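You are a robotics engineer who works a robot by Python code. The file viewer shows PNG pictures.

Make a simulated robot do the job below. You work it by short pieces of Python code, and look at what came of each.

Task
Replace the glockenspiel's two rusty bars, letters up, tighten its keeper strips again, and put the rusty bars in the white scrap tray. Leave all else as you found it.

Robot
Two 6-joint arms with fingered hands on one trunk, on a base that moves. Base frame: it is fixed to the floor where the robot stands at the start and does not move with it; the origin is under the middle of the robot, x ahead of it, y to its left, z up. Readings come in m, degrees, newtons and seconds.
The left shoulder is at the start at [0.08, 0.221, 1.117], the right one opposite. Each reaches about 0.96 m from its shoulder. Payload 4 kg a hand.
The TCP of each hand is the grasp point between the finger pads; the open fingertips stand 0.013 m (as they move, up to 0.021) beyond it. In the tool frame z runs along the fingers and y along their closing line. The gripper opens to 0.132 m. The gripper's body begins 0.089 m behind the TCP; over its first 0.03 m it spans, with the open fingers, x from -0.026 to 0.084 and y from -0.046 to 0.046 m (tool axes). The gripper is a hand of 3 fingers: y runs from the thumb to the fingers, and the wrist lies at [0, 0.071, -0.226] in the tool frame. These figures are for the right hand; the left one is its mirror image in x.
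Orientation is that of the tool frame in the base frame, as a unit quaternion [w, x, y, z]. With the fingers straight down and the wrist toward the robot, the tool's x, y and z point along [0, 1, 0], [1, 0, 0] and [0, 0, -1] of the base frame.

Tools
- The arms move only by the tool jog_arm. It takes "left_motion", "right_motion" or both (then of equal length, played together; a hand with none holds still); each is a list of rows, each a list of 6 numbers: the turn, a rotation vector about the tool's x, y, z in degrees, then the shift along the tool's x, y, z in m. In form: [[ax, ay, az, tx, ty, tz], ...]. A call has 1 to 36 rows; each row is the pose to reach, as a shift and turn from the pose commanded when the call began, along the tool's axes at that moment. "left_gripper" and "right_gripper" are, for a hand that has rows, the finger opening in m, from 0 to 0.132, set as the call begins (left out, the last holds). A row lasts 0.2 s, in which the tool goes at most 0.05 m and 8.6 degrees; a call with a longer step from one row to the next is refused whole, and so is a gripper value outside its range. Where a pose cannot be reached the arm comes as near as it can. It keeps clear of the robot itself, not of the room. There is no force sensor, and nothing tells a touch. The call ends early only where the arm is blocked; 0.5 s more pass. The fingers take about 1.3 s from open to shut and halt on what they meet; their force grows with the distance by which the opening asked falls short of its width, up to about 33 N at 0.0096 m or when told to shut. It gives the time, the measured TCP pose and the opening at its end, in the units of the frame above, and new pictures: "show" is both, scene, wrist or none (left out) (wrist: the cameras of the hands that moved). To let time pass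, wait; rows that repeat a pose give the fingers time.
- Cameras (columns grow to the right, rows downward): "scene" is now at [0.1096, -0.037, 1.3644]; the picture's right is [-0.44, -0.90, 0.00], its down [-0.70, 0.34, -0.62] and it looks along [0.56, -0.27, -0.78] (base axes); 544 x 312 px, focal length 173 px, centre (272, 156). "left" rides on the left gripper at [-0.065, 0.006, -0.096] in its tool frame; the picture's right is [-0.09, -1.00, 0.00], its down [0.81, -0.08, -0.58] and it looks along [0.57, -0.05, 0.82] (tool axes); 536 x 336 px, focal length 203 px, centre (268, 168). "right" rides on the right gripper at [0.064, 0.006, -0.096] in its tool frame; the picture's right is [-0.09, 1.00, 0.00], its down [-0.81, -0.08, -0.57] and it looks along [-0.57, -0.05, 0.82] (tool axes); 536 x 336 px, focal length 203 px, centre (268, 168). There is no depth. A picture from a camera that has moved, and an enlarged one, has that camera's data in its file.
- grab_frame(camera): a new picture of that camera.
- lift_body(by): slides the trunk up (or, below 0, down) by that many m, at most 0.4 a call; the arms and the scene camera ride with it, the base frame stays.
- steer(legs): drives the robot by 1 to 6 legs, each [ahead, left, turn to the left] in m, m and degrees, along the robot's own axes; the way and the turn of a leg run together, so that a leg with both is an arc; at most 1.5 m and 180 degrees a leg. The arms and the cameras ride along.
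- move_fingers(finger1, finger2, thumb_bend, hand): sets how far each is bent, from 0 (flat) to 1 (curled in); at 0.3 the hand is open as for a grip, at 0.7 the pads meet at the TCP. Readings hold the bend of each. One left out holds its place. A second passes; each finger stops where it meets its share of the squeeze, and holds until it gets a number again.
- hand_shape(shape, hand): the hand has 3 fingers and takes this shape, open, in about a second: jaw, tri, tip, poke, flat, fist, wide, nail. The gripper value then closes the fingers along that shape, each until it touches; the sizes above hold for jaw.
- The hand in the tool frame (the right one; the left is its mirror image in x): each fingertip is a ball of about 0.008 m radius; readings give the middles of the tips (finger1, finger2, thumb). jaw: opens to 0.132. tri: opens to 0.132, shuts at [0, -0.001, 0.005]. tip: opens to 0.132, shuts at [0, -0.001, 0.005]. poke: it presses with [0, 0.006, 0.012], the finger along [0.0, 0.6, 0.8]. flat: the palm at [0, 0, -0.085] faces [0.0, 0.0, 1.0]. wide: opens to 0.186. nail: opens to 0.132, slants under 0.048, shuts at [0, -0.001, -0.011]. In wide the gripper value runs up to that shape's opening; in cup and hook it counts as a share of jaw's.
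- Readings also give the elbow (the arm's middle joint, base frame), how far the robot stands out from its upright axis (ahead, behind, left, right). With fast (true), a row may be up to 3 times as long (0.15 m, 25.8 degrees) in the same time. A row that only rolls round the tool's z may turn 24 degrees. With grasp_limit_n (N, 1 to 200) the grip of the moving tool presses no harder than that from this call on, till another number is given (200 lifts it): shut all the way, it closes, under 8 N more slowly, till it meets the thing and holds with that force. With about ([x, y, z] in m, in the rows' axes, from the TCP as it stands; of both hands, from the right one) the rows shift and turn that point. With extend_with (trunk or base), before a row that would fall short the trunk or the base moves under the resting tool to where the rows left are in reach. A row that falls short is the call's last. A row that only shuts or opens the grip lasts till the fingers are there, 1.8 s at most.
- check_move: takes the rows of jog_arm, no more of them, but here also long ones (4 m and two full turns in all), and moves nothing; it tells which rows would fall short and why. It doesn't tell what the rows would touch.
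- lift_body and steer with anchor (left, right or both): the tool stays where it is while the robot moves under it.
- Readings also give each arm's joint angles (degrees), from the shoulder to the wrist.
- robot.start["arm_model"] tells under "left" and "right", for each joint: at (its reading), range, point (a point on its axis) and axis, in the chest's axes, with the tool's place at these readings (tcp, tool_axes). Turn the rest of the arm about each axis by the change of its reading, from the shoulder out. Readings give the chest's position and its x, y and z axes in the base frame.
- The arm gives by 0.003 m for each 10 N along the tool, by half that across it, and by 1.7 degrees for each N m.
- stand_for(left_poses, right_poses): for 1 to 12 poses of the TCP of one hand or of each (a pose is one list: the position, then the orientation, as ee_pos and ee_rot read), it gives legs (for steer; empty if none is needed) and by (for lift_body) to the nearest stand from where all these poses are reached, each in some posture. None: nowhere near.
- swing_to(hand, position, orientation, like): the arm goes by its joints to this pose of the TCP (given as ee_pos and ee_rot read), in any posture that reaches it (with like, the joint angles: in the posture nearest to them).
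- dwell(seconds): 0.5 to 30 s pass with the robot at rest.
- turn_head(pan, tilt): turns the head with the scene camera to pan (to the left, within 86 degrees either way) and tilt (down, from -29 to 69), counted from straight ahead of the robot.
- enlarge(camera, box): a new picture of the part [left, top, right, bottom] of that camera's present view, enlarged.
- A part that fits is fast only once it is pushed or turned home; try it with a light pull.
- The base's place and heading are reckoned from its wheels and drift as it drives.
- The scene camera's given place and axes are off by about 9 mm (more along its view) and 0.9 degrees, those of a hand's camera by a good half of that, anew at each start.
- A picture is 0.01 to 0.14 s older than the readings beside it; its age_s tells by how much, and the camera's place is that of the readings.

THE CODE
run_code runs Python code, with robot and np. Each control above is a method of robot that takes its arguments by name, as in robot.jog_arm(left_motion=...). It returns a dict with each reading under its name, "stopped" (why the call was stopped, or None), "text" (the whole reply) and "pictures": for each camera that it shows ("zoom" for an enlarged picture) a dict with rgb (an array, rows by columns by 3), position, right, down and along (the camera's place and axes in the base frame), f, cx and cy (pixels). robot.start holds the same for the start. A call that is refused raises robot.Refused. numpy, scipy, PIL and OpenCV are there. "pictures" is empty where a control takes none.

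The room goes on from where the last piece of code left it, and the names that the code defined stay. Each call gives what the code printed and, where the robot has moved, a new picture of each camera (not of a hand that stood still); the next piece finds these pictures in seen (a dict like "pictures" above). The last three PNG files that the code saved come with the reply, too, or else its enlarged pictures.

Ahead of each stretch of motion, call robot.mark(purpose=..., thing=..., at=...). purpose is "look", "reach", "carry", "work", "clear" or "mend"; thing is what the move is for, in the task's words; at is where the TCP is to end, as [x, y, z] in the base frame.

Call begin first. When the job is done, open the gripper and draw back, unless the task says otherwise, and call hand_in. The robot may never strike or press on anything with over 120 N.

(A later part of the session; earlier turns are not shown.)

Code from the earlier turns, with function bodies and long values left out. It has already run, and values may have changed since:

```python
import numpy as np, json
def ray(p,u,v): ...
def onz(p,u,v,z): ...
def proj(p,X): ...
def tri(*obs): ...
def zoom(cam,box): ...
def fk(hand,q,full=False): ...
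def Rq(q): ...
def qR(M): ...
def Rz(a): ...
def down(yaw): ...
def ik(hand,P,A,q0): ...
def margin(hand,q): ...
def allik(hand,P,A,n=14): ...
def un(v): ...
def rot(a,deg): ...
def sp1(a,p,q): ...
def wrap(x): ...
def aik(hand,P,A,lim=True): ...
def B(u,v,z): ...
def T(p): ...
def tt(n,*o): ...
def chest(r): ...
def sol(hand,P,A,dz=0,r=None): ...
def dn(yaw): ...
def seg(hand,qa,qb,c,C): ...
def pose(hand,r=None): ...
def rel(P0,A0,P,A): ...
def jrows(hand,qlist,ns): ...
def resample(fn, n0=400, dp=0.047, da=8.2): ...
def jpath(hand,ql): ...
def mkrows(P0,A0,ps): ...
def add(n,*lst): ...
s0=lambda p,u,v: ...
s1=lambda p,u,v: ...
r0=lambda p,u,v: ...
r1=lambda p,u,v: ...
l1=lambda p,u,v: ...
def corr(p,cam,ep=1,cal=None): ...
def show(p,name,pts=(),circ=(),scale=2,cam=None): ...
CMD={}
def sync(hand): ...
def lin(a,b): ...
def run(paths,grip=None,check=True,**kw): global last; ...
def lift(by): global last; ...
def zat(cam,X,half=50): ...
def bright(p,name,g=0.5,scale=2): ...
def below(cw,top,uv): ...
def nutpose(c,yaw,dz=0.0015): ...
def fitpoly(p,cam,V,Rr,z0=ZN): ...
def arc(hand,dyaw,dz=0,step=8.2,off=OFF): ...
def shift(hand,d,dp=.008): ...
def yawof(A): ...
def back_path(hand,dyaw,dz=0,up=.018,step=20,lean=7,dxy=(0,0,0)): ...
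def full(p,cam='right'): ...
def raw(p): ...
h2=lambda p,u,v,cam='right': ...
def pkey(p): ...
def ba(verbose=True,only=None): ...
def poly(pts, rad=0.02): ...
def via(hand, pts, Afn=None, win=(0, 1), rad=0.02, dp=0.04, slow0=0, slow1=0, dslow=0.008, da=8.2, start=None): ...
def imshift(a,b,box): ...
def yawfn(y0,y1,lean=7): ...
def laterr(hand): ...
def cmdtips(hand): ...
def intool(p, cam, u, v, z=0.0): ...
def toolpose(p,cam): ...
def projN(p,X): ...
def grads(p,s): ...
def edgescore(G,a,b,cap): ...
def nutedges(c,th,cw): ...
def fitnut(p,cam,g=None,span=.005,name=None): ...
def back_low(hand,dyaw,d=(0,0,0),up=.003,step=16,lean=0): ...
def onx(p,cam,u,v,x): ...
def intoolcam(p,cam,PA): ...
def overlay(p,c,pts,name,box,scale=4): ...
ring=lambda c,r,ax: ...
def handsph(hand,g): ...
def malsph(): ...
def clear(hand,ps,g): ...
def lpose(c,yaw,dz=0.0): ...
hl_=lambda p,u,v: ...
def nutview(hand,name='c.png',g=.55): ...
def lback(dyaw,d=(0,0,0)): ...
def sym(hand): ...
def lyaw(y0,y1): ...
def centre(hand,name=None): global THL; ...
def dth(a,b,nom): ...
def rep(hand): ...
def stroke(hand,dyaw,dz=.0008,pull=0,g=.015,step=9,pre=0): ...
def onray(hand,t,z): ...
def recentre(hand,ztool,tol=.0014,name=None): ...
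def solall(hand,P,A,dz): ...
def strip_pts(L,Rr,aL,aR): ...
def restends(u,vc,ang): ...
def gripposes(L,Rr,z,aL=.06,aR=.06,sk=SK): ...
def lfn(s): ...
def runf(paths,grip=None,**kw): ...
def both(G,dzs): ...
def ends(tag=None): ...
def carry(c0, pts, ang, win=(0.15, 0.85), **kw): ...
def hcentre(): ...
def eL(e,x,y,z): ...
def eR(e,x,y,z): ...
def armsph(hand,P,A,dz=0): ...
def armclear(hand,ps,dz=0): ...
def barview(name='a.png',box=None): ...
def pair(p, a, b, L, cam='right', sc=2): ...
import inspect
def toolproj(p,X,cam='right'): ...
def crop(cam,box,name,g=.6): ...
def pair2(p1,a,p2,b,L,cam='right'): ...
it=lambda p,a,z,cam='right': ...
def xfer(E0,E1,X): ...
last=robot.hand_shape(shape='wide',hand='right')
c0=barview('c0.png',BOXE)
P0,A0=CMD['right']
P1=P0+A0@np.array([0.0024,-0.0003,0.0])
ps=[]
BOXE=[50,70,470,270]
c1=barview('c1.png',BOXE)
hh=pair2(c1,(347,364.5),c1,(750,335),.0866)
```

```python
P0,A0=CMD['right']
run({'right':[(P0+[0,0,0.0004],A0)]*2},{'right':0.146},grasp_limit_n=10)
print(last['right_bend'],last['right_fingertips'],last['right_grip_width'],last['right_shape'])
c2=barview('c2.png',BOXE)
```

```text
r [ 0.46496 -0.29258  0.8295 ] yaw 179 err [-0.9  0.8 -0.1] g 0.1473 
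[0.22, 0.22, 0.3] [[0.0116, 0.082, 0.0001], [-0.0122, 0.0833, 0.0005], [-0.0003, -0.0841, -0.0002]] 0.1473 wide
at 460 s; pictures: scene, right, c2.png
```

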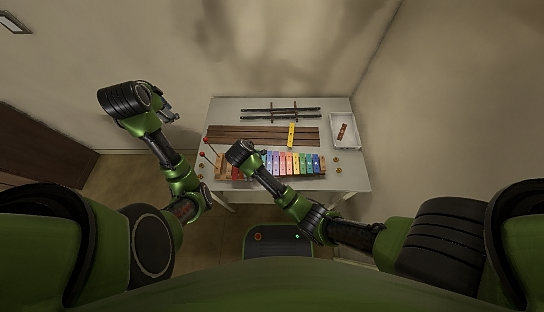

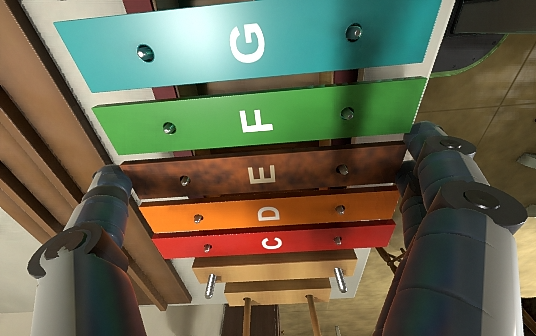

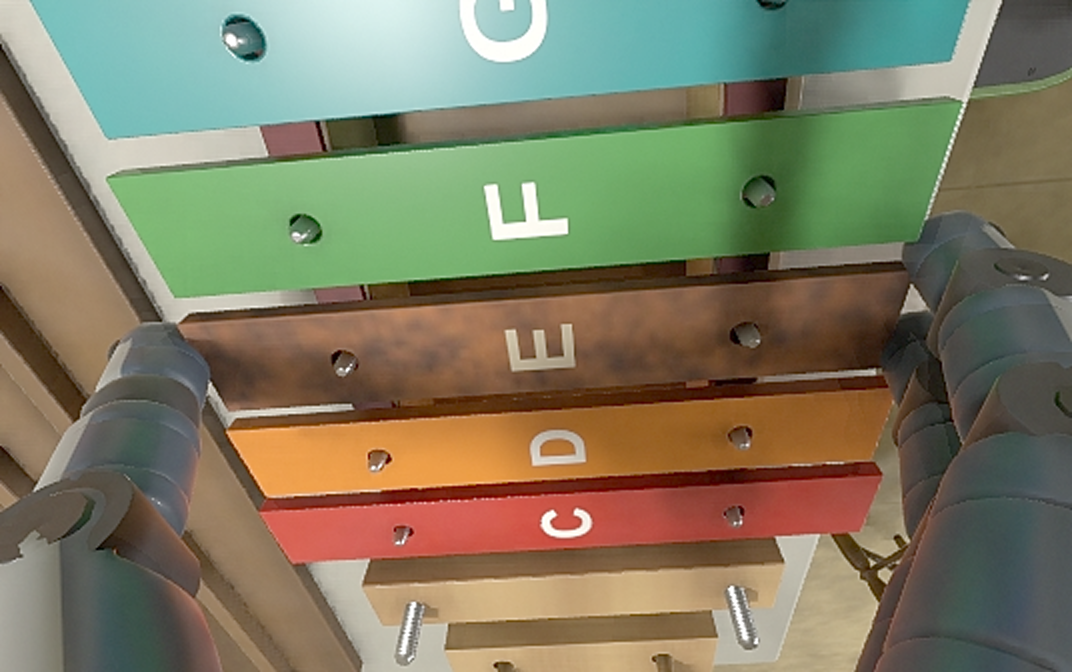

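```python
GE=(CMD['right'][0].copy(),CMD['right'][1].copy())
robot.mark(purpose='carry',thing='rusty E bar',at=B(0.665,-0.779,0.80).round(4).tolist())
P0,A0=CMD['right']
run({'right':[(P0+[0,0,d],A0) for d in (0.0,0.002,0.006,0.012,0.022,0.036)]},{'right':0.1425},grasp_limit_n=10)
print(last['right_bend'],last['right_fingertips'],last['right_grip_width'],last['right_shape'])
c3=barview('c3.png',BOXE)
p=crop('scene',[310,95,380,160],'t.png',.8)
```

```text
r [ 0.46554 -0.29218  0.8635 ] yaw 179 err [-0.3  1.2 -2.1] g 0.1411 
[0.25, 0.25, 0.31] [[0.0132, 0.0786, 0.0032], [-0.0116, 0.0791, 0.0029], [-0.0005, -0.0805, 0.0006]] 0.1411 wide
at 462 s; pictures: scene, right, c3.png, t.png
```

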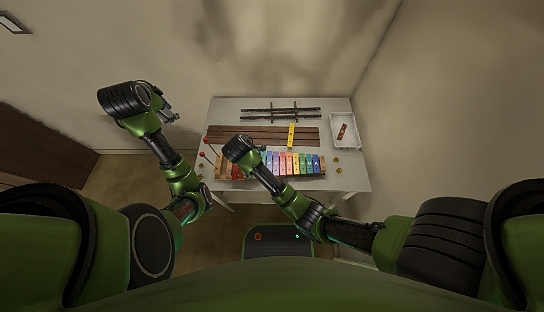

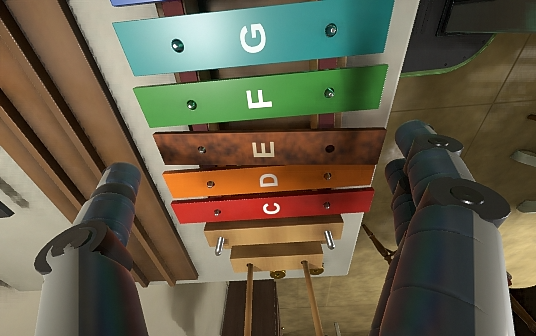

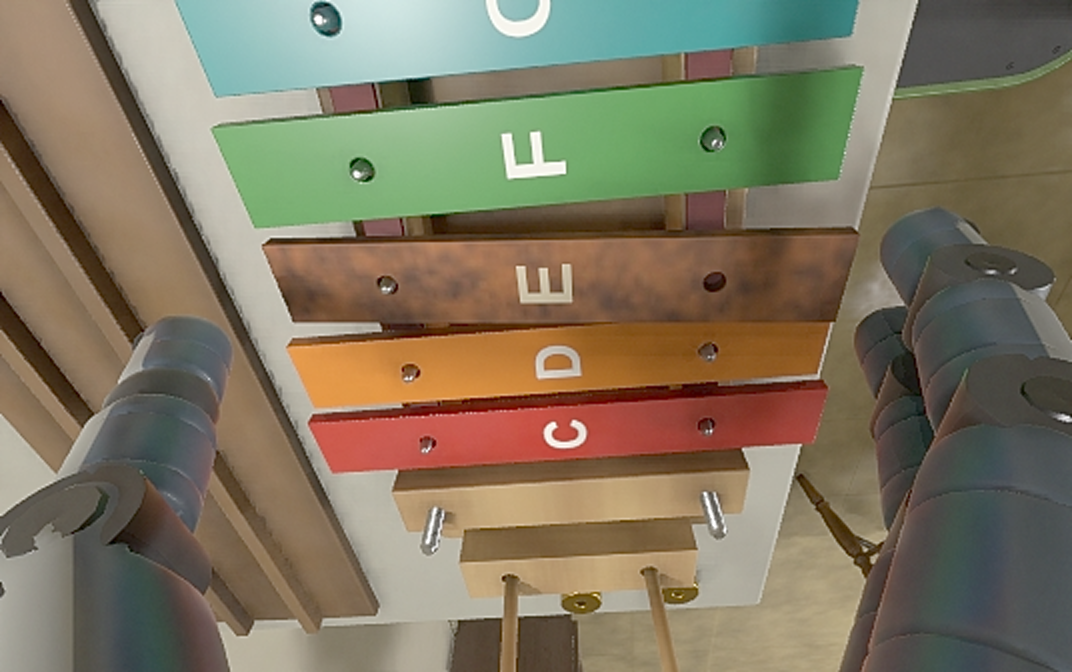

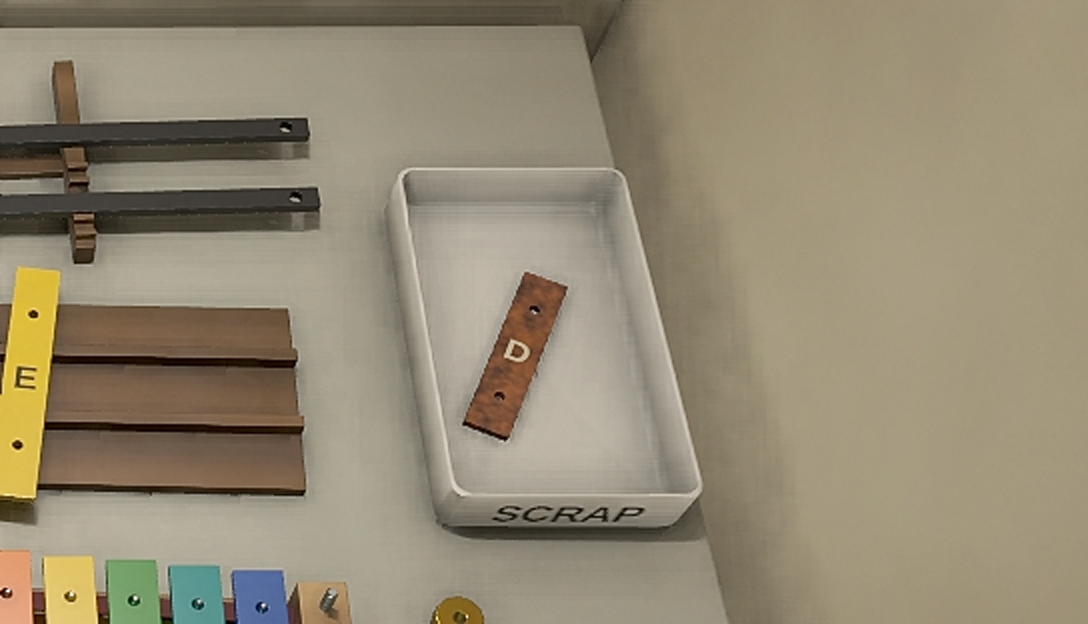

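```python
p=robot.grab_frame(camera='left')['pictures']['left']; bright(p,'l.png',.7)
z1=crop('right',[270,100,400,200],'z1.png')
print(proj(corr(p,'left'),CMD['right'][0]))
```

```text
[ 87.15216 162.85475]
at 462 s; pictures: l.png, z1.png
```

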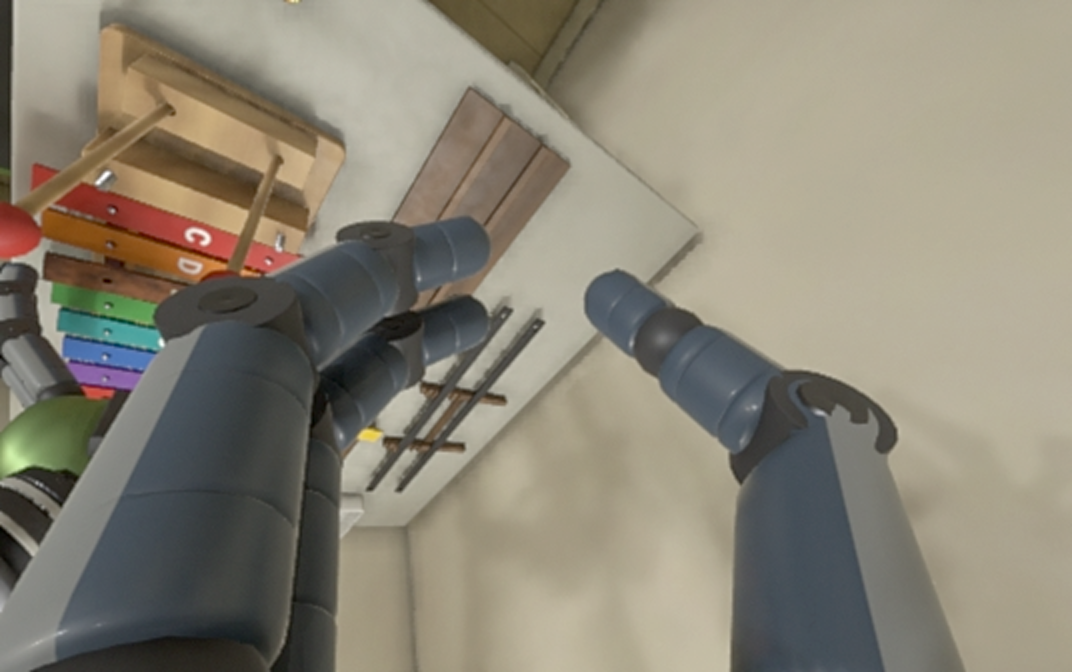

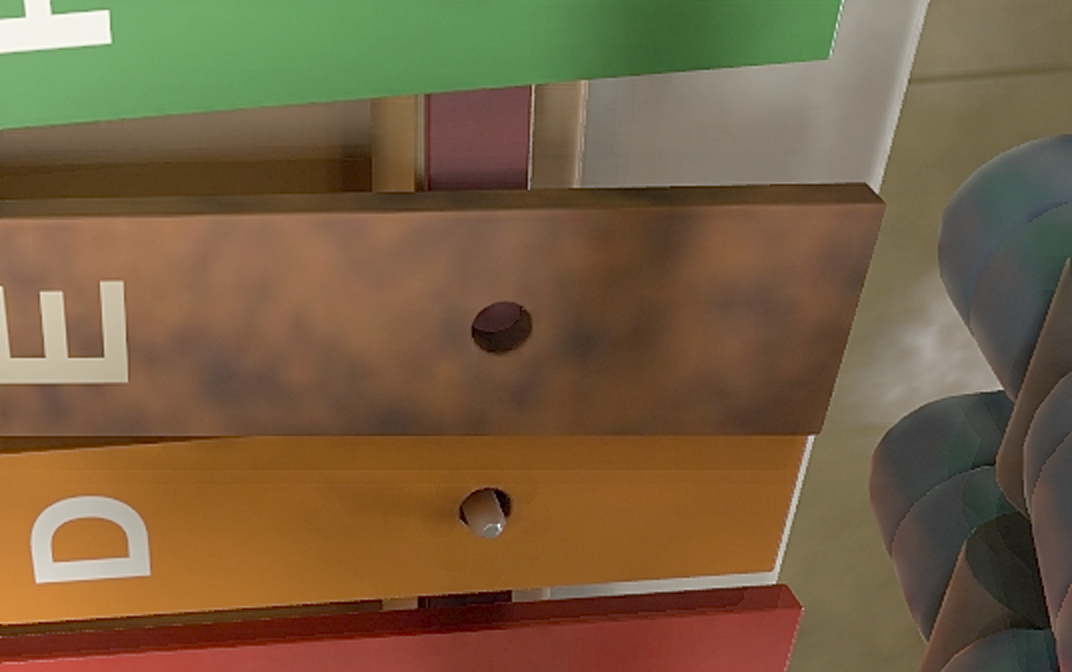

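```python
l1=crop('left',[0,115,110,225],'l.png',.7)
p=crop('scene',[215,125,295,190],'t.png',.8)
p=robot.grab_frame(camera='right')['pictures']['right']; r20=p; bright(p,'r.png',.6)
print(robot.start.keys()); print(robot.start['arm_model'].keys())
```

```text
dict_keys(['stopped', 'text', 'time', 'left_ee_pos', 'left_ee_rot', 'left_grip_width', 'left_shape', 'left_bend', 'left_fingertips', 'left_joint angles', 'left_elbow', 'right_ee_pos', 'right_ee_rot', 'right_grip_width', 'right_shape', 'right_bend', 'right_fingertips', 'right_joint angles', 'right_elbow', 'trunk travel left (down, up)', 'robot x, y, heading', 'stands out', 'chest position', 'chest axes', 'head pan, tilt', 'pictures', 'arm_model'])
dict_keys(['left', 'right'])
at 462 s; pictures: l.png, t.png, r.png
```

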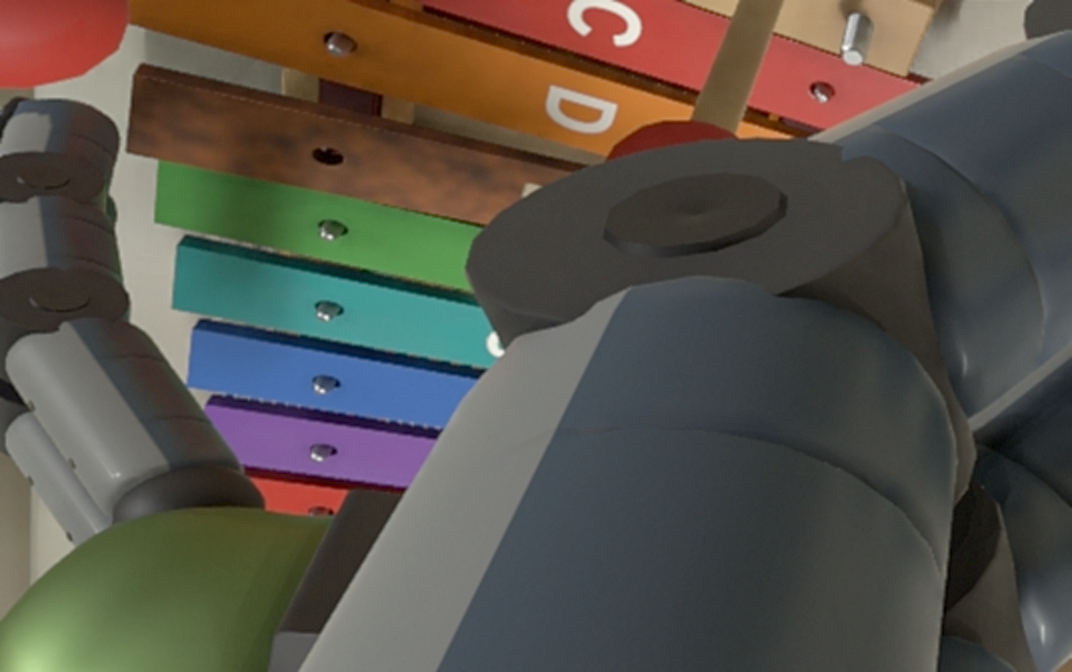

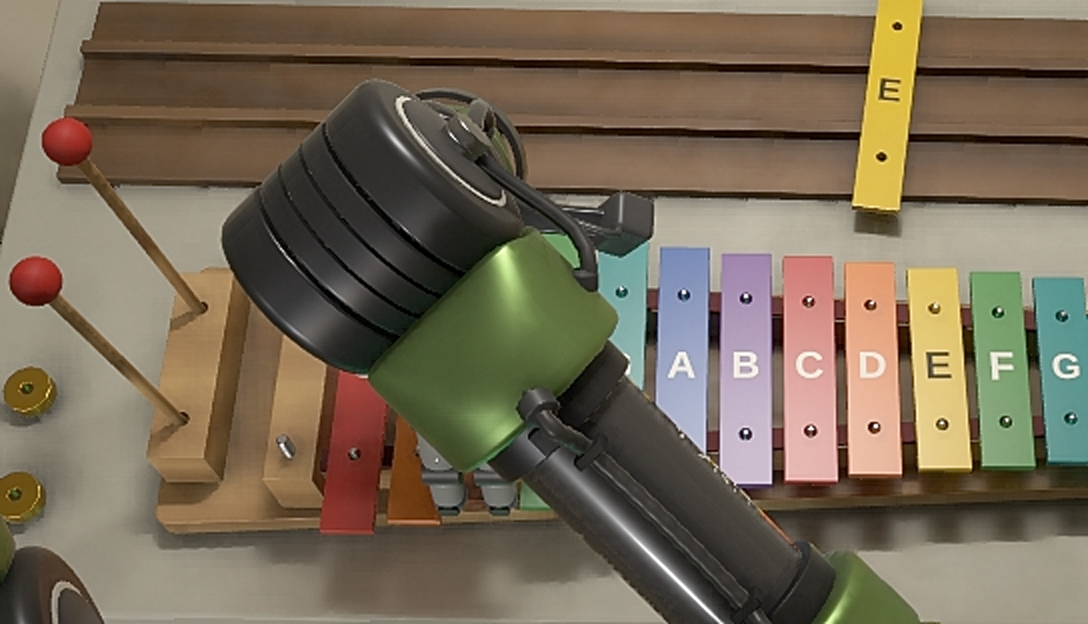

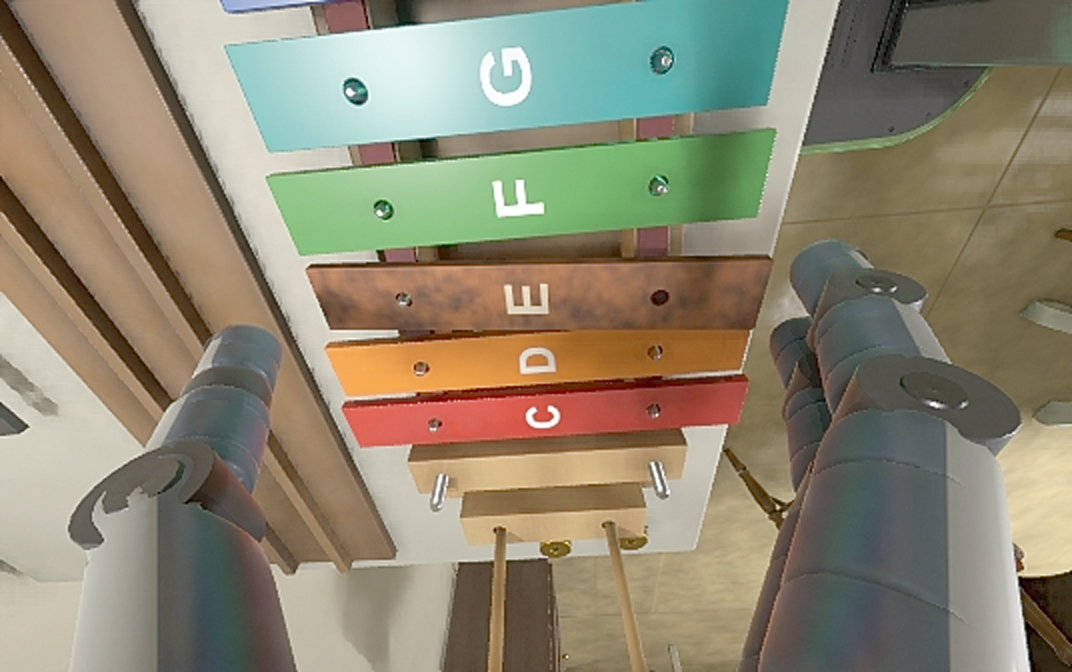

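```python
def ray(p,a,cam='right'):
    A=it(p,a,0.0,cam); Bq=it(p,a,0.1,cam); return A,(Bq-A)/0.1
def onx(p,a,x):
    A,d=ray(p,a); s=(x-A[0])/d[0]; return A+s*d
for x in (0.02,0.023): print(x,onx(r20,(877,285),x),onx(r20,(935,390),x))
print(onx(r20,(232,385),0.0),onx(r20,(158,478),0.011))
from scipy.optimize import least_squares
from scipy.spatial.transform import Rotation as Rot
def tproj(p,X,cam='right'):
    q=corr(p,cam); Pt,At=toolpose(p,cam); return 2*np.array(proj(q,Pt+At@np.array(X))[:2])+.5
def fitbar(p,pix,L,H,cam='right',x0=None):
    M=np.array([(0.01225,-L/2,0),(-0.01225,-L/2,0),(0.01225,L/2,0),(-0.01225,L/2,0),(0,-H/2,0),(0,H/2,0)])
    def res(x):
        R=Rot.from_rotvec(np.radians(x[3:])).as_matrix()
        return np.concatenate([tproj(p,x[:3]+R@m,cam)-np.array(a) for m,a in zip(M,pix) if a is not None])
    s=least_squares(res,np.zeros(6) if x0 is None else x0,x_scale=[.001]*3+[1]*3)
    R=Rot.from_rotvec(np.radians(s.x[3:])).as_matrix()
    return s.x,np.abs(s.fun).max(),s.x[:3]+M@R.T
print(fitbar(c1,[(181,324),(232,413),(921,271),(890,367),(347,364.5),(750,335)],0.149,0.0866))
print(fitbar(c3,[(262,245),(294,322),(859,234),(837,321),(387,285),(714,281)],0.149,0.0866))
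```

```text
Traceback (most recent call last):
  File "code129", line 1, in <lambda>
    it=lambda p,a,z,cam='right':intool(p,cam,(a[0]-.5)/2,(a[1]-.5)/2,z)
                                ~~~~~~^^^^^^^^^^^^^^^^^^^^^^^^^^^^^^^^^
  File "code59", line 4, in intool
    P,A=toolpose(p,cam); o,d=ray(corr(p,cam),u,v); o=A.T@(o-P); d=A.T@d; return o+d*(z-o[2])/d[2]
                             ~~~^^^^^^^^^^^^^^^^^
  File "code140", line 2, in ray
    A=it(p,a,0.0,cam); Bq=it(p,a,0.1,cam); return A,(Bq-A)/0.1
  File "code129", line 1, in <lambda>
    it=lambda p,a,z,cam='right':intool(p,cam,(a[0]-.5)/2,(a[1]-.5)/2,z)
                                              ~^^^
TypeError: 'float' object is not subscriptable
at 462 s; pictures: none, as the robot has not moved
```

```python
def ray(p,u,v):
    d=np.array(p['along'])+np.array(p['right'])*(u-p['cx'])/p['f']+np.array(p['down'])*(v-p['cy'])/p['f']
    return np.array(p['position'],float),d/np.linalg.norm(d)
print(pair2(c1,(347,364.5),c1,(750,335),.0866))
def onx(p,a,x):
    A=it(p,a,0.0); d=(it(p,a,0.1)-A)/0.1; s=(x-A[0])/d[0]; return A+s*d
for x in (0.02,0.023): print(x,onx(r20,(877,285),x),onx(r20,(935,390),x))
print(onx(r20,(232,385),0.0),onx(r20,(158,478),0.011))
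from scipy.optimize import least_squares
from scipy.spatial.transform import Rotation as Rot_
def tproj(p,X,cam='right'):
    q=corr(p,cam); Pt,At=toolpose(p,cam); return 2*np.array(proj(q,Pt+At@np.array(X))[:2])+.5
def fitbar(p,pix,L,H,cam='right',x0=None):
    M=np.array([(0.01225,-L/2,0),(-0.01225,-L/2,0),(0.01225,L/2,0),(-0.01225,L/2,0),(0,-H/2,0),(0,H/2,0)])
    def res(x):
        R=Rot_.from_rotvec(np.radians(x[3:])).as_matrix()
        return np.concatenate([tproj(p,x[:3]+R@m,cam)-np.array(a) for m,a in zip(M,pix) if a is not None])
    s=least_squares(res,np.zeros(6) if x0 is None else x0,x_scale=[.001]*3+[1]*3)
    R=Rot_.from_rotvec(np.radians(s.x[3:])).as_matrix()
    return s.x,np.abs(s.fun).max(),s.x[:3]+M@R.T
print(fitbar(c1,[(181,324),(232,413),(921,271),(890,367),(347,364.5),(750,335)],0.149,0.0866))
print(fitbar(c3,[(262,245),(294,322),(859,234),(837,321),(387,285),(714,281)],0.149,0.0866))
```

```text
(array([-0.00139, -0.04298, -0.00402]), array([-0.00129,  0.04362, -0.00402]))
0.02 [ 0.02     0.07453 -0.01905] [ 0.02     0.06217 -0.04958]
0.023 [ 0.023    0.07006 -0.02409] [ 0.023    0.05853 -0.05254]
[ 0.      -0.07809 -0.01145] [ 0.011   -0.06083 -0.04962]
(array([-0.00089,  0.00045, -0.00403,  0.03528, -0.7951 ,  0.13447]), np.float64(2.668557376686863), array([[ 0.01154, -0.07402, -0.00391],
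       [-0.01296, -0.07408, -0.00425],
       [ 0.01119,  0.07498, -0.00382],
       [-0.01331,  0.07492, -0.00416],
       [-0.00079, -0.04285, -0.00406],
       [-0.00099,  0.04375, -0.00401]]))
(array([-0.00136, -0.00035,  0.02551, -5.81389, -0.43555,  1.22125]), np.float64(1.8566422436229004), array([[ 0.01244, -0.07418,  0.03315],
       [-0.01205, -0.07471,  0.03299],
       [ 0.00933,  0.07402,  0.01804],
       [-0.01517,  0.07348,  0.01788],
       [-0.00046, -0.04342,  0.0299 ],
       [-0.00227,  0.04272,  0.02112]]))
at 462 s; pictures: none, as the robot has not moved
```

```python
xb,_,_=fitbar(c3,[(262,245),(294,322),(859,234),(837,321),(387,285),(714,281)],0.149,0.0866)
P0,A0=CMD['right']
rv=np.array([xb[3],0,xb[5]])
A1=A0@Rot_.from_rotvec(np.radians(rv)).as_matrix()
P1=P0+A0@xb[:3]+A1@np.array([0,0,0.0062])
print(T(P1),yawof(A1))
robot.mark(purpose='mend',thing='rusty E bar',at=P1.round(4).tolist())
ps=[]
for s,sz in [(0.2,0.02),(0.6,0.2),(1,0.55),(1,0.82),(1,0.96),(1,1)]:
    P=P0+(P1-P0)*s; P[2]=P0[2]+(P1[2]-P0[2])*sz
    ps.append((P,A0@Rot_.from_rotvec(np.radians(rv*s)).as_matrix()))
run({'right':ps},{'right':0.166})
print(last['right_bend'],last['right_fingertips'],last['right_grip_width'],last['right_shape'])
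c4=barview('c4.png',BOXE)
```

```text
[ 0.4656  -0.29203  0.83392] 177.57453965286726
r [ 0.46585 -0.29213  0.8346 ] yaw 177 err [ 0.2 -0.1  0.7] g 0.1638 
[0.14, 0.14, 0.31] [[0.0124, 0.0907, -0.0065], [-0.0126, 0.0909, -0.0058], [-0.0001, -0.0924, -0.0076]] 0.1638 wide
at 463 s; pictures: scene, right, c4.png
```

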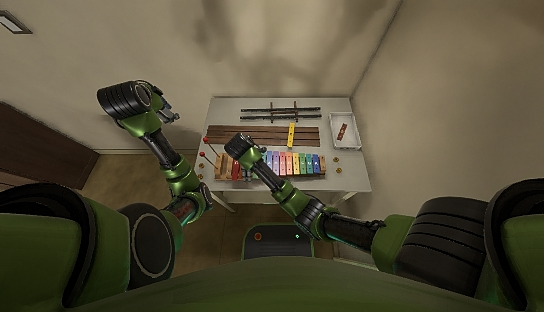

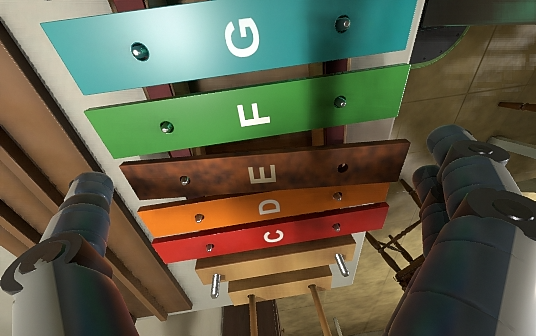

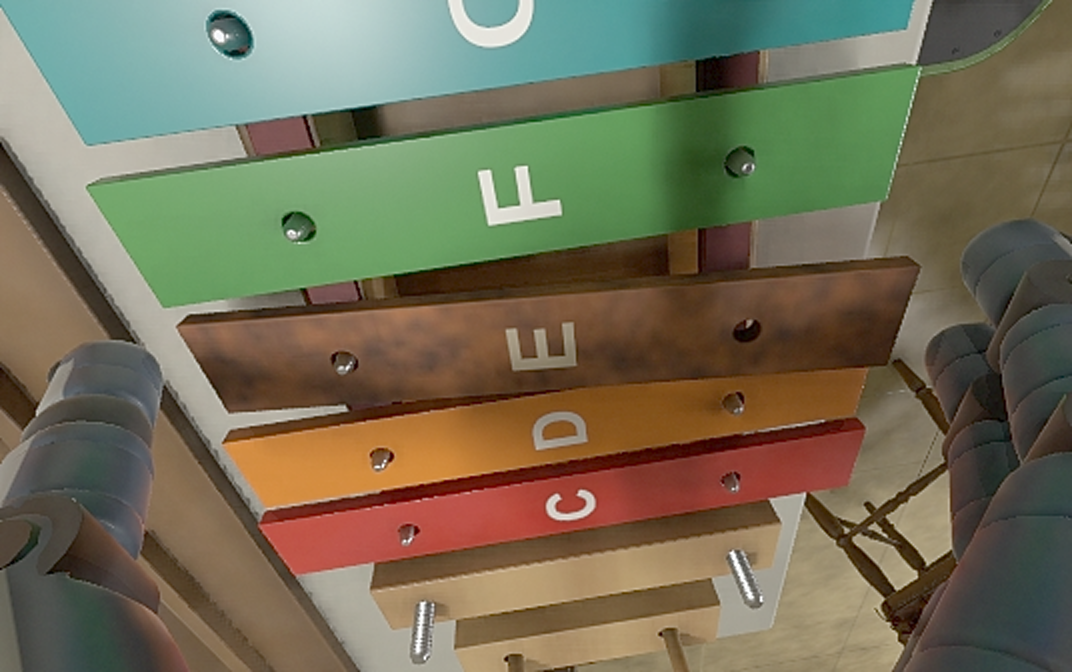

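```python
print(fitbar(c4,[(177,324),(228,412),(920,266),(891,364),(344,362),(747,329)],0.149,0.0866))
print(pair2(c4,(344,362),c4,(747,329),.0866))
```

```text
(array([ 0.00003, -0.00023, -0.00421, -0.12853, -1.22673, -0.31592]), np.float64(2.6022150604292165), array([[ 0.01186, -0.0748 , -0.00378],
       [-0.01263, -0.07467, -0.00431],
       [ 0.01269,  0.0742 , -0.00411],
       [-0.01181,  0.07433, -0.00463],
       [-0.00021, -0.04353, -0.00411],
       [ 0.00027,  0.04307, -0.0043 ]]))
(array([-0.00094, -0.04363, -0.00364]), array([ 0.00003,  0.04296, -0.00364]))
at 463 s; pictures: none, as the robot has not moved
```

```python
P0,A0=CMD['right']
P1=P0+A0@np.array([-0.0003,0,0.0025])
run({'right':[(P1,A0)]})
run({'right':[(P1,A0)]*3},{'right':0.138},grasp_limit_n=18)
print(last['right_bend'],last['right_fingertips'],last['right_grip_width'],last['right_shape'])
c5=barview('c5.png',BOXE)
```

```text
r [ 0.46491 -0.29227  0.8309 ] yaw 177 err [-0.4 -0.5 -0.5] g 0.1638 
r [ 0.46534 -0.29042  0.8321 ] yaw 178 err [-0.   1.3  0.7] g 0.1578 
[0.22, 0.22, 0.32] [[0.0113, 0.083, -0.0008], [-0.0125, 0.0829, -0.0014], [0.0004, -0.0816, -0.0017]] 0.1578 wide
at 465 s; pictures: scene, right, c5.png
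```

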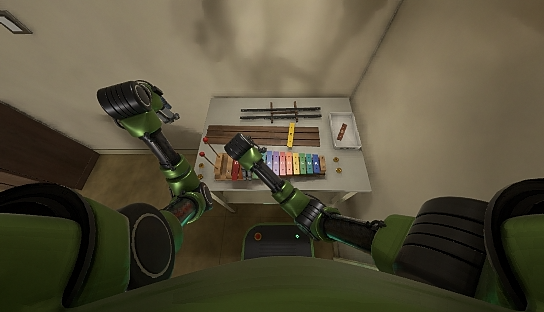

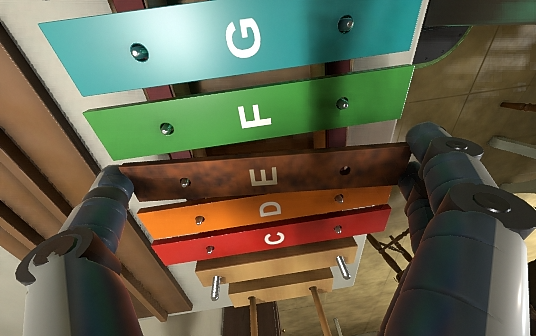

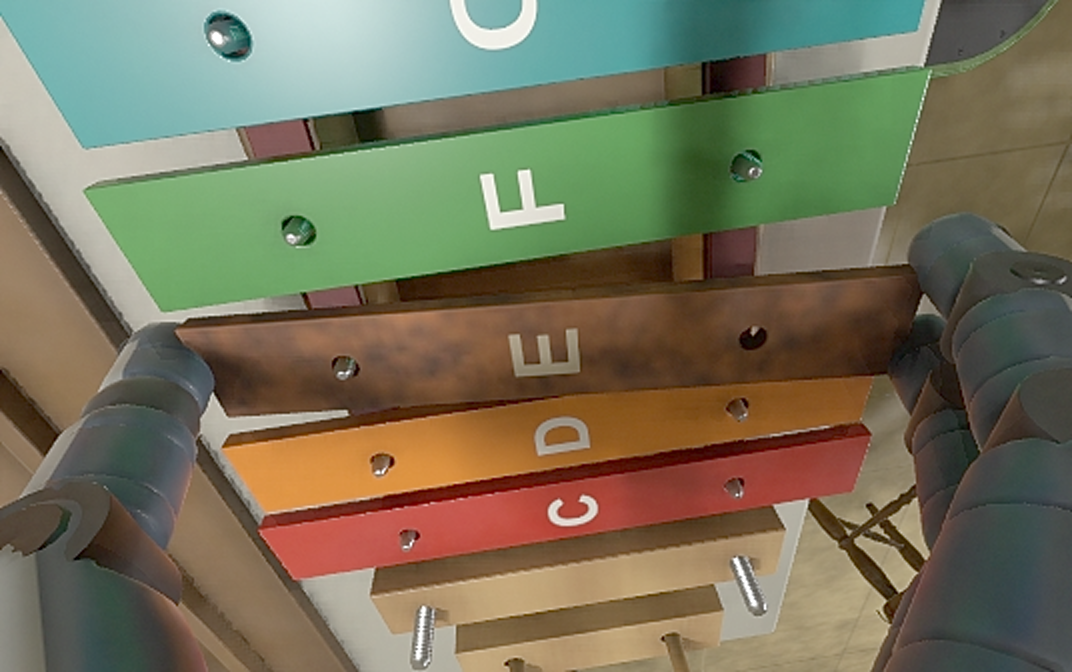

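```python
robot.mark(purpose='carry',thing='rusty E bar',at=B(0.665,-0.779,0.80).round(4).tolist())
P0,A0=CMD['right']
run({'right':[(P0+[0,0,d],A0) for d in (0.002,0.005,0.009,0.014,0.02)]})
print(last['right_bend'],last['right_fingertips'],last['right_grip_width'],last['right_shape'])
c6=barview('c6.png',BOXE)
```

```text
r [ 0.46259 -0.29105  0.851  ] yaw 178 err [-2.8  0.7 -0.4] g 0.1331 
[0.28, 0.28, 0.32] [[0.0122, 0.0756, 0.0043], [-0.0117, 0.0768, 0.0043], [-0.0002, -0.0637, 0.0091]] 0.1331 wide
at 467 s; pictures: scene, right, c6.png
```

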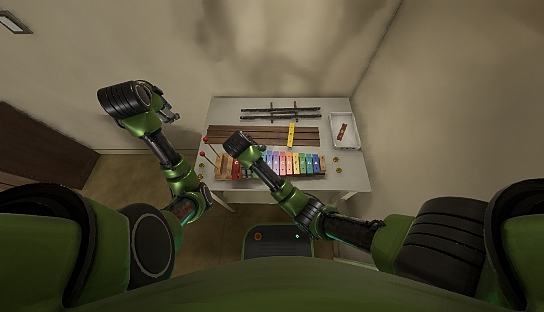

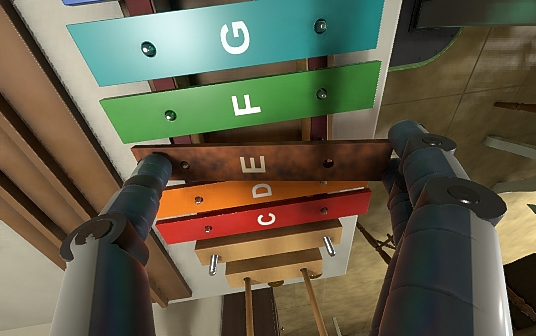

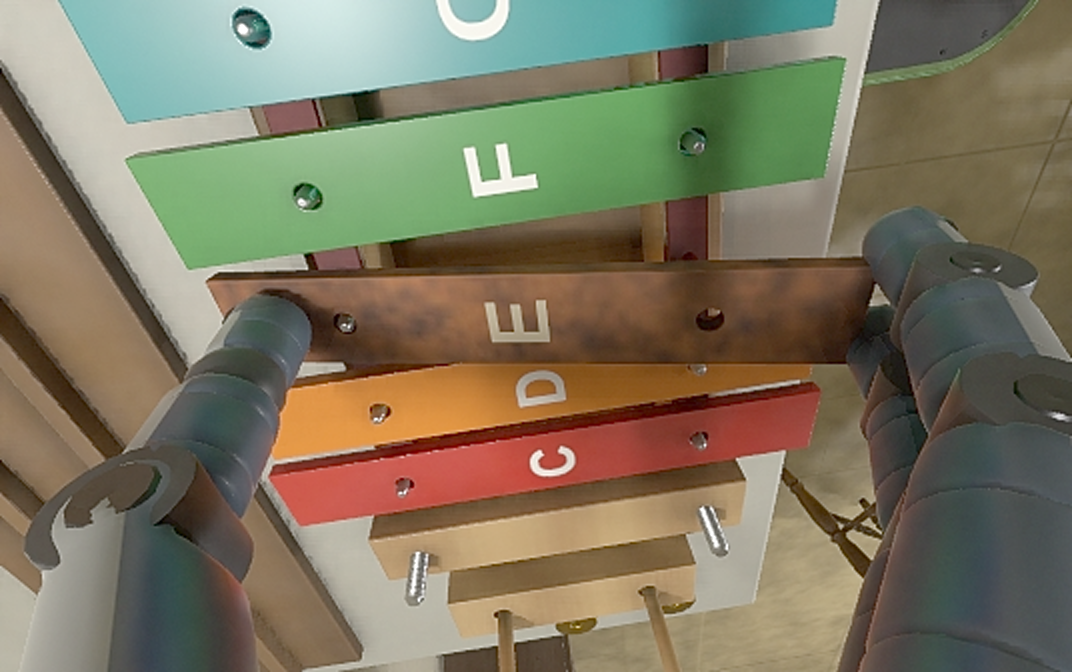

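```python
xb,e,X=fitbar(c6,[(206,281),None,(876,264),(846,362),(346,323),(710,319)],0.149,0.0866); print(xb,e)
P0,A0=CMD['right']
Pt,At=toolpose(c6,'right')
print('cmd',[T(P0+A0@x) for x in X])
print('pic',[T(Pt+At@x) for x in X])
# neighbours' pin tips now and at first
def W(p,a,z): return T(onz(corr(p,'right'),(a[0]-.5)/2,(a[1]-.5)/2,z))
print('now',[W(c6,a,0.8367) for a in [(305,201),(698,146),(379,419),(403,494),(701,446)]])
print('before',[W(c0,a,0.8367) for a in [(271,168),(731,131),(340,424),(363,510),(714,489)]])
print('E pins',[W(c0,a,0.8367) for a in [(311,314),(724,283)]])
z1=crop('right',[140,130,240,200],'z1.png')
```

```text
[-0.00111 -0.00578  0.00796 -5.82383 -0.44383  0.46718] 1.132092147869571
cmd [array([ 0.54259, -0.30674,  0.82783]), array([ 0.54385, -0.28227,  0.82796]), array([ 0.39684, -0.29939,  0.85789]), array([ 0.3981 , -0.27492,  0.85802]), array([ 0.5127 , -0.29297,  0.83419]), array([ 0.42799, -0.2887 ,  0.85166])]
pic [array([ 0.53932, -0.30613,  0.8262 ]), array([ 0.54059, -0.28167,  0.82636]), array([ 0.39361, -0.29873,  0.85645]), array([ 0.39489, -0.27426,  0.85661]), array([ 0.50944, -0.29235,  0.83261]), array([ 0.42476, -0.28805,  0.8502 ])]
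now [array([ 0.50508, -0.32413,  0.8367 ]), array([ 0.42388, -0.32214,  0.8367 ]), array([ 0.50972, -0.26372,  0.8367 ]), array([ 0.51251, -0.23287,  0.8367 ]), array([ 0.42085, -0.23146,  0.8367 ])]
before [array([ 0.50482, -0.32231,  0.8367 ]), array([ 0.42221, -0.31992,  0.8367 ]), array([ 0.50977, -0.26089,  0.8367 ]), array([ 0.51226, -0.23053,  0.8367 ]), array([ 0.4194 , -0.22808,  0.8367 ])]
E pins [array([ 0.50717, -0.29145,  0.8367 ]), array([ 0.42123, -0.28937,  0.8367 ])]
at 467 s; pictures: z1.png
```

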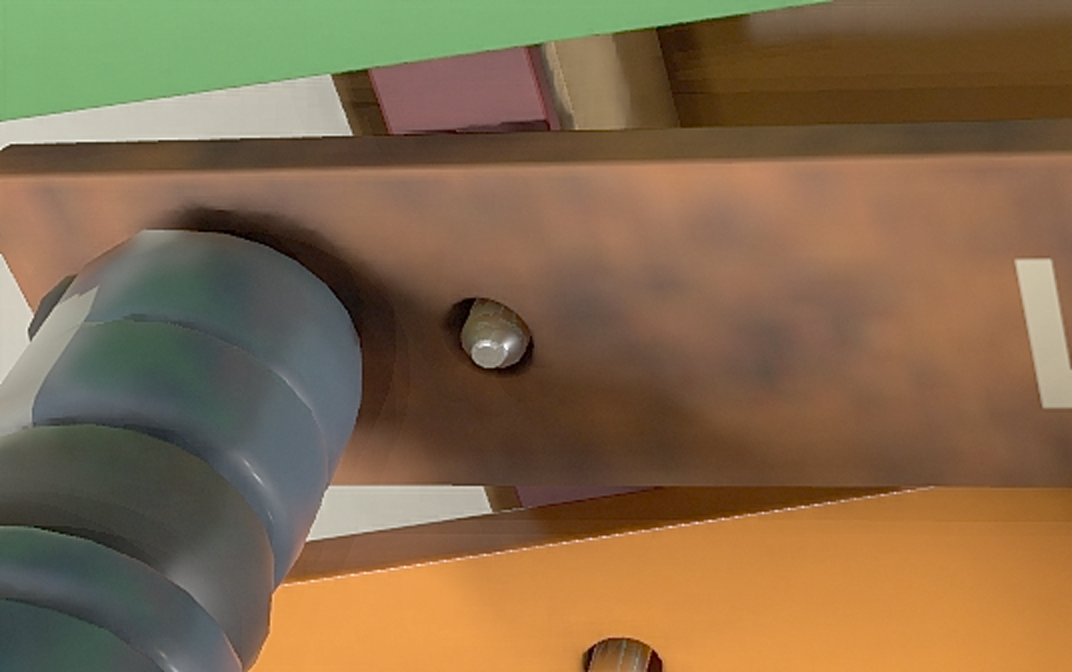

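```python
import dis
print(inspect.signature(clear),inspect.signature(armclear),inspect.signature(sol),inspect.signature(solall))
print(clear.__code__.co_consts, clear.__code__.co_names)
for y in (175,150,120,88,60,0,-92):
    for c in [(0.42,-0.286,0.846),(0.4656,-0.291,0.846)]:
        ps=[(B(*c),dn(y))]
        try: print(y,c,clear('right',ps,0.04),armclear('right',ps))
        except Exception as e: print('E',e)
```

```text
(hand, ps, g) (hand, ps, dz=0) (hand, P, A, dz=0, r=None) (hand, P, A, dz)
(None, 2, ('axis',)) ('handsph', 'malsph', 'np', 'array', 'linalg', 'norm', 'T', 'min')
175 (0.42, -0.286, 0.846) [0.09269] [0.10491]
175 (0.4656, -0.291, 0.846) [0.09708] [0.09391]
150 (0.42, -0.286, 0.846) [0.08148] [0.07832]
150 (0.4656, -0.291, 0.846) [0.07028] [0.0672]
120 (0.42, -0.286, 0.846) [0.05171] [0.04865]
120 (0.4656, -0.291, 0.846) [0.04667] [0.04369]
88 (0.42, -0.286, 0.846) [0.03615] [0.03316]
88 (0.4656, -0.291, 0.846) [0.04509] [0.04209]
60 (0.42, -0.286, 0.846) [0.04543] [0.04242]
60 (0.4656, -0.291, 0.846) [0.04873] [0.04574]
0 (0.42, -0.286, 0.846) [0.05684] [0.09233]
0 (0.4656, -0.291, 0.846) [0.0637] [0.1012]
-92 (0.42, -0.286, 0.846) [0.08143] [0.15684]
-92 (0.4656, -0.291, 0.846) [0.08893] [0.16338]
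at 467 s; pictures: none, as the robot has not moved
```

```python
P0,A0=CMD['right']
Cf=P0+A0@X[4]
ax=A0[:,0].copy(); ax[2]=0; ax/=np.linalg.norm(ax)
ps=[]
for s in (0.25,0.5,0.75,0.92,1):
    Rw=Rot_.from_rotvec([0,0,np.radians(-2.2*min(1,s*1.5))]).as_matrix()@Rot_.from_rotvec(ax*np.radians(6.1*s)).as_matrix()
    ps.append((Cf+Rw@(P0-Cf),Rw@A0))
print([T(ps[-1][0]+ps[-1][1]@x) for x in X[4:]],yawof(ps[-1][1]))
robot.mark(purpose='mend',thing='rusty E bar',at=ps[-1][0].round(4).tolist())
assert T(ps[-1][0]+ps[-1][1]@X[5])[2]<0.845
run({'right':ps})
print(last['right_bend'],last['right_fingertips'],last['right_grip_width'],last['right_shape'])
c7=barview('c7.png',BOXE)
```

```text
[array([ 0.5127 , -0.29297,  0.83419]), array([ 0.42685, -0.28534,  0.84255])] 175.3745719901644
r [ 0.46187 -0.28991  0.8457 ] yaw 176 err [-2.  -0.1 -0.6] g 0.1411 
[0.26, 0.26, 0.31] [[0.0116, 0.0779, 0.003], [-0.0116, 0.0777, 0.0031], [-0.0004, -0.0781, 0.0018]] 0.1411 wide
at 468 s; pictures: scene, right, c7.png
```

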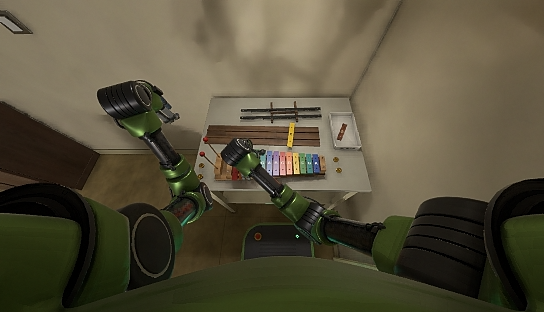

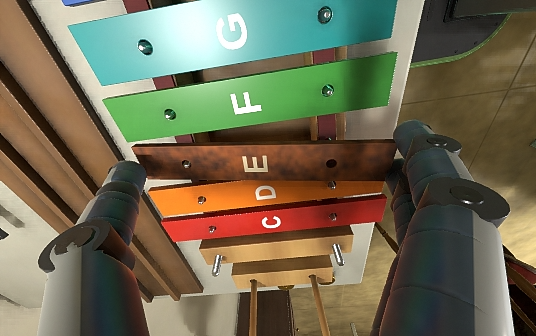

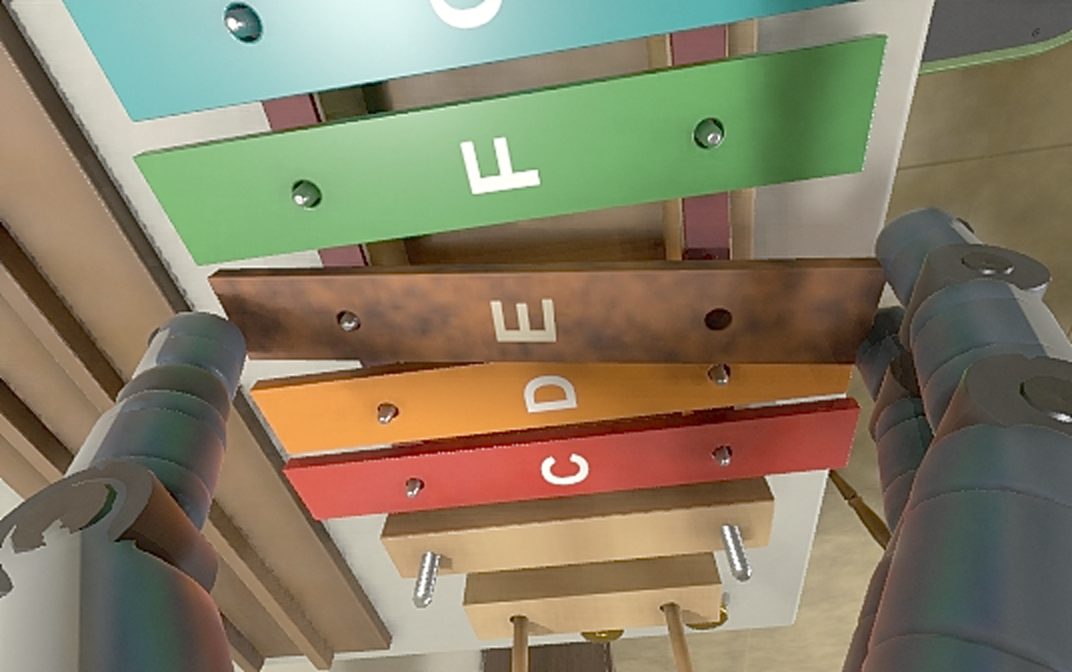

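```python
P0,A0=CMD['right']
run({'right':[(P0,A0),(P0+[0,0,0.004],A0),(P0+[0,0,0.018],dn(174)),(P0+[0,0,0.034],dn(168))]},{'right':0.166})
last=robot.hand_shape(shape='jaw',hand='right')
Pe=B(0.421,-0.2855,0.872)
P0,A0=CMD['right']
ps=[]
n=5
for i in range(1,n+1):
    s=i/n; P=P0+(Pe-P0)*s; ps.append((P,dn(168+(86-168)*s)))
ps=resample(lambda s:(P0+(Pe-P0)*s+np.array([0,0,0.004*np.sin(np.pi*s)]),dn(168+(86-168)*s)))
print(len(ps),clear('right',ps,0.13),armclear('right',ps))
robot.mark(purpose='mend',thing='rusty E bar',at=B(0.421,-0.2855,0.8465).round(4).tolist())
run({'right':ps},{'right':0.036},grasp_limit_n=200)
print(last['right_bend'],last['right_fingertips'],last['right_grip_width'],last['right_shape'])
BOXW=[110,20,430,300]
c8=barview('c8.png',BOXW)
```

```text
r [ 0.46365 -0.28849  0.8804 ] yaw 168 err [-0.2  1.3  0.1] g 0.1676 
11 [0.09698 0.0946  0.08853 0.08045 0.07308 0.06667 0.06142 0.05763 0.05556 0.05533 0.0551 ] [0.09766 0.09144 0.08546 0.07976 0.07436 0.06929 0.06463 0.06046 0.05689 0.05405 0.05204]
Traceback (most recent call last):
  File "code149", line 13, in <module>
    run({'right':ps},{'right':0.036},grasp_limit_n=200)
    ~~~^^^^^^^^^^^^^^^^^^^^^^^^^^^^^^^^^^^^^^^^^^^^^^^^
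  File "code29", line 18, in run
    if 'short' in ck: raise Exception(ck)
                      ^^^^^^^^^^^^^^^^^^^
Exception: right hand would fall short: row 5, 6, 7, 8, 9, 10, 11 (row 5: joint 5 at its end (1 is at the shoulder); short by 0.003 m and 5.0 degrees; the last pose is in reach with the trunk moved by 0.2 m; with extend_with the robot looks for a place from which the rows are in reach)
right fingertips at the last pose, as now bent (base frame): [[0.445, -0.136, 0.867], [0.468, -0.132, 0.867], [0.472, -0.284, 0.868]]
at 471 s; pictures: scene, right
```

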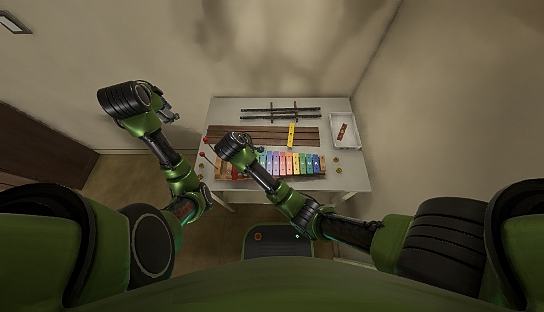

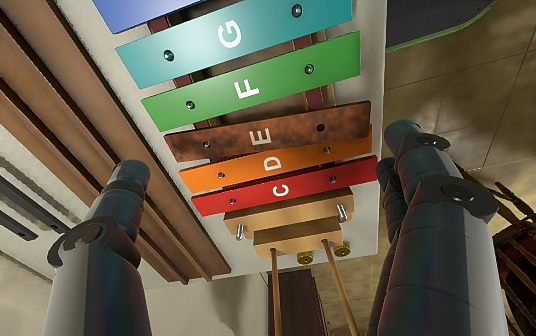

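```python
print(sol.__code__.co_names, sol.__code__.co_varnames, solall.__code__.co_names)
print(sol('right',B(0.421,-0.2855,0.8465),dn(86),0.2))
print(solall('right',B(0.421,-0.2855,0.8465),dn(86),0.2))
print([ (j['range']) for j in robot.start['arm_model']['right']['joints']] if 'joints' in robot.start['arm_model']['right'] else robot.start['arm_model']['right'])
print(last['right_joint angles'])
```

```text
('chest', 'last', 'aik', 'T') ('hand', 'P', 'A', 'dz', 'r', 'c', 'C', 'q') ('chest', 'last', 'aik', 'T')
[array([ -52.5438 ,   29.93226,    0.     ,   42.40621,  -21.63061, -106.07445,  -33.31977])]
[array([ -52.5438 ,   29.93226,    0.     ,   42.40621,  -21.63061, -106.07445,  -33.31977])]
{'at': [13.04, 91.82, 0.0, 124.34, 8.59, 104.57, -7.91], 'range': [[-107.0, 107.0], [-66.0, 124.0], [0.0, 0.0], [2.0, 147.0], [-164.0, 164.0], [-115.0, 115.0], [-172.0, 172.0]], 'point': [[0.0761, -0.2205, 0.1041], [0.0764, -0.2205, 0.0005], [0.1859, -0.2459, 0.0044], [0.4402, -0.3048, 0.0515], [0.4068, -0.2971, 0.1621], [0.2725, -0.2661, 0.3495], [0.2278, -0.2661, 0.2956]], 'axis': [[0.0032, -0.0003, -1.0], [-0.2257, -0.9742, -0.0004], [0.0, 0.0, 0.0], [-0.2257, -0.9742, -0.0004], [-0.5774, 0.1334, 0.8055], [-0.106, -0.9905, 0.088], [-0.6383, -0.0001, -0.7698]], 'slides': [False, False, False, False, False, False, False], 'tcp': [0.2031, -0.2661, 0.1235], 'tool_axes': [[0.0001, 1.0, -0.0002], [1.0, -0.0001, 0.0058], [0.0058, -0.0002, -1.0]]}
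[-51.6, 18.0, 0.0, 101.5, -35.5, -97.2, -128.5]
at 471 s; pictures: none, as the robot has not moved
```

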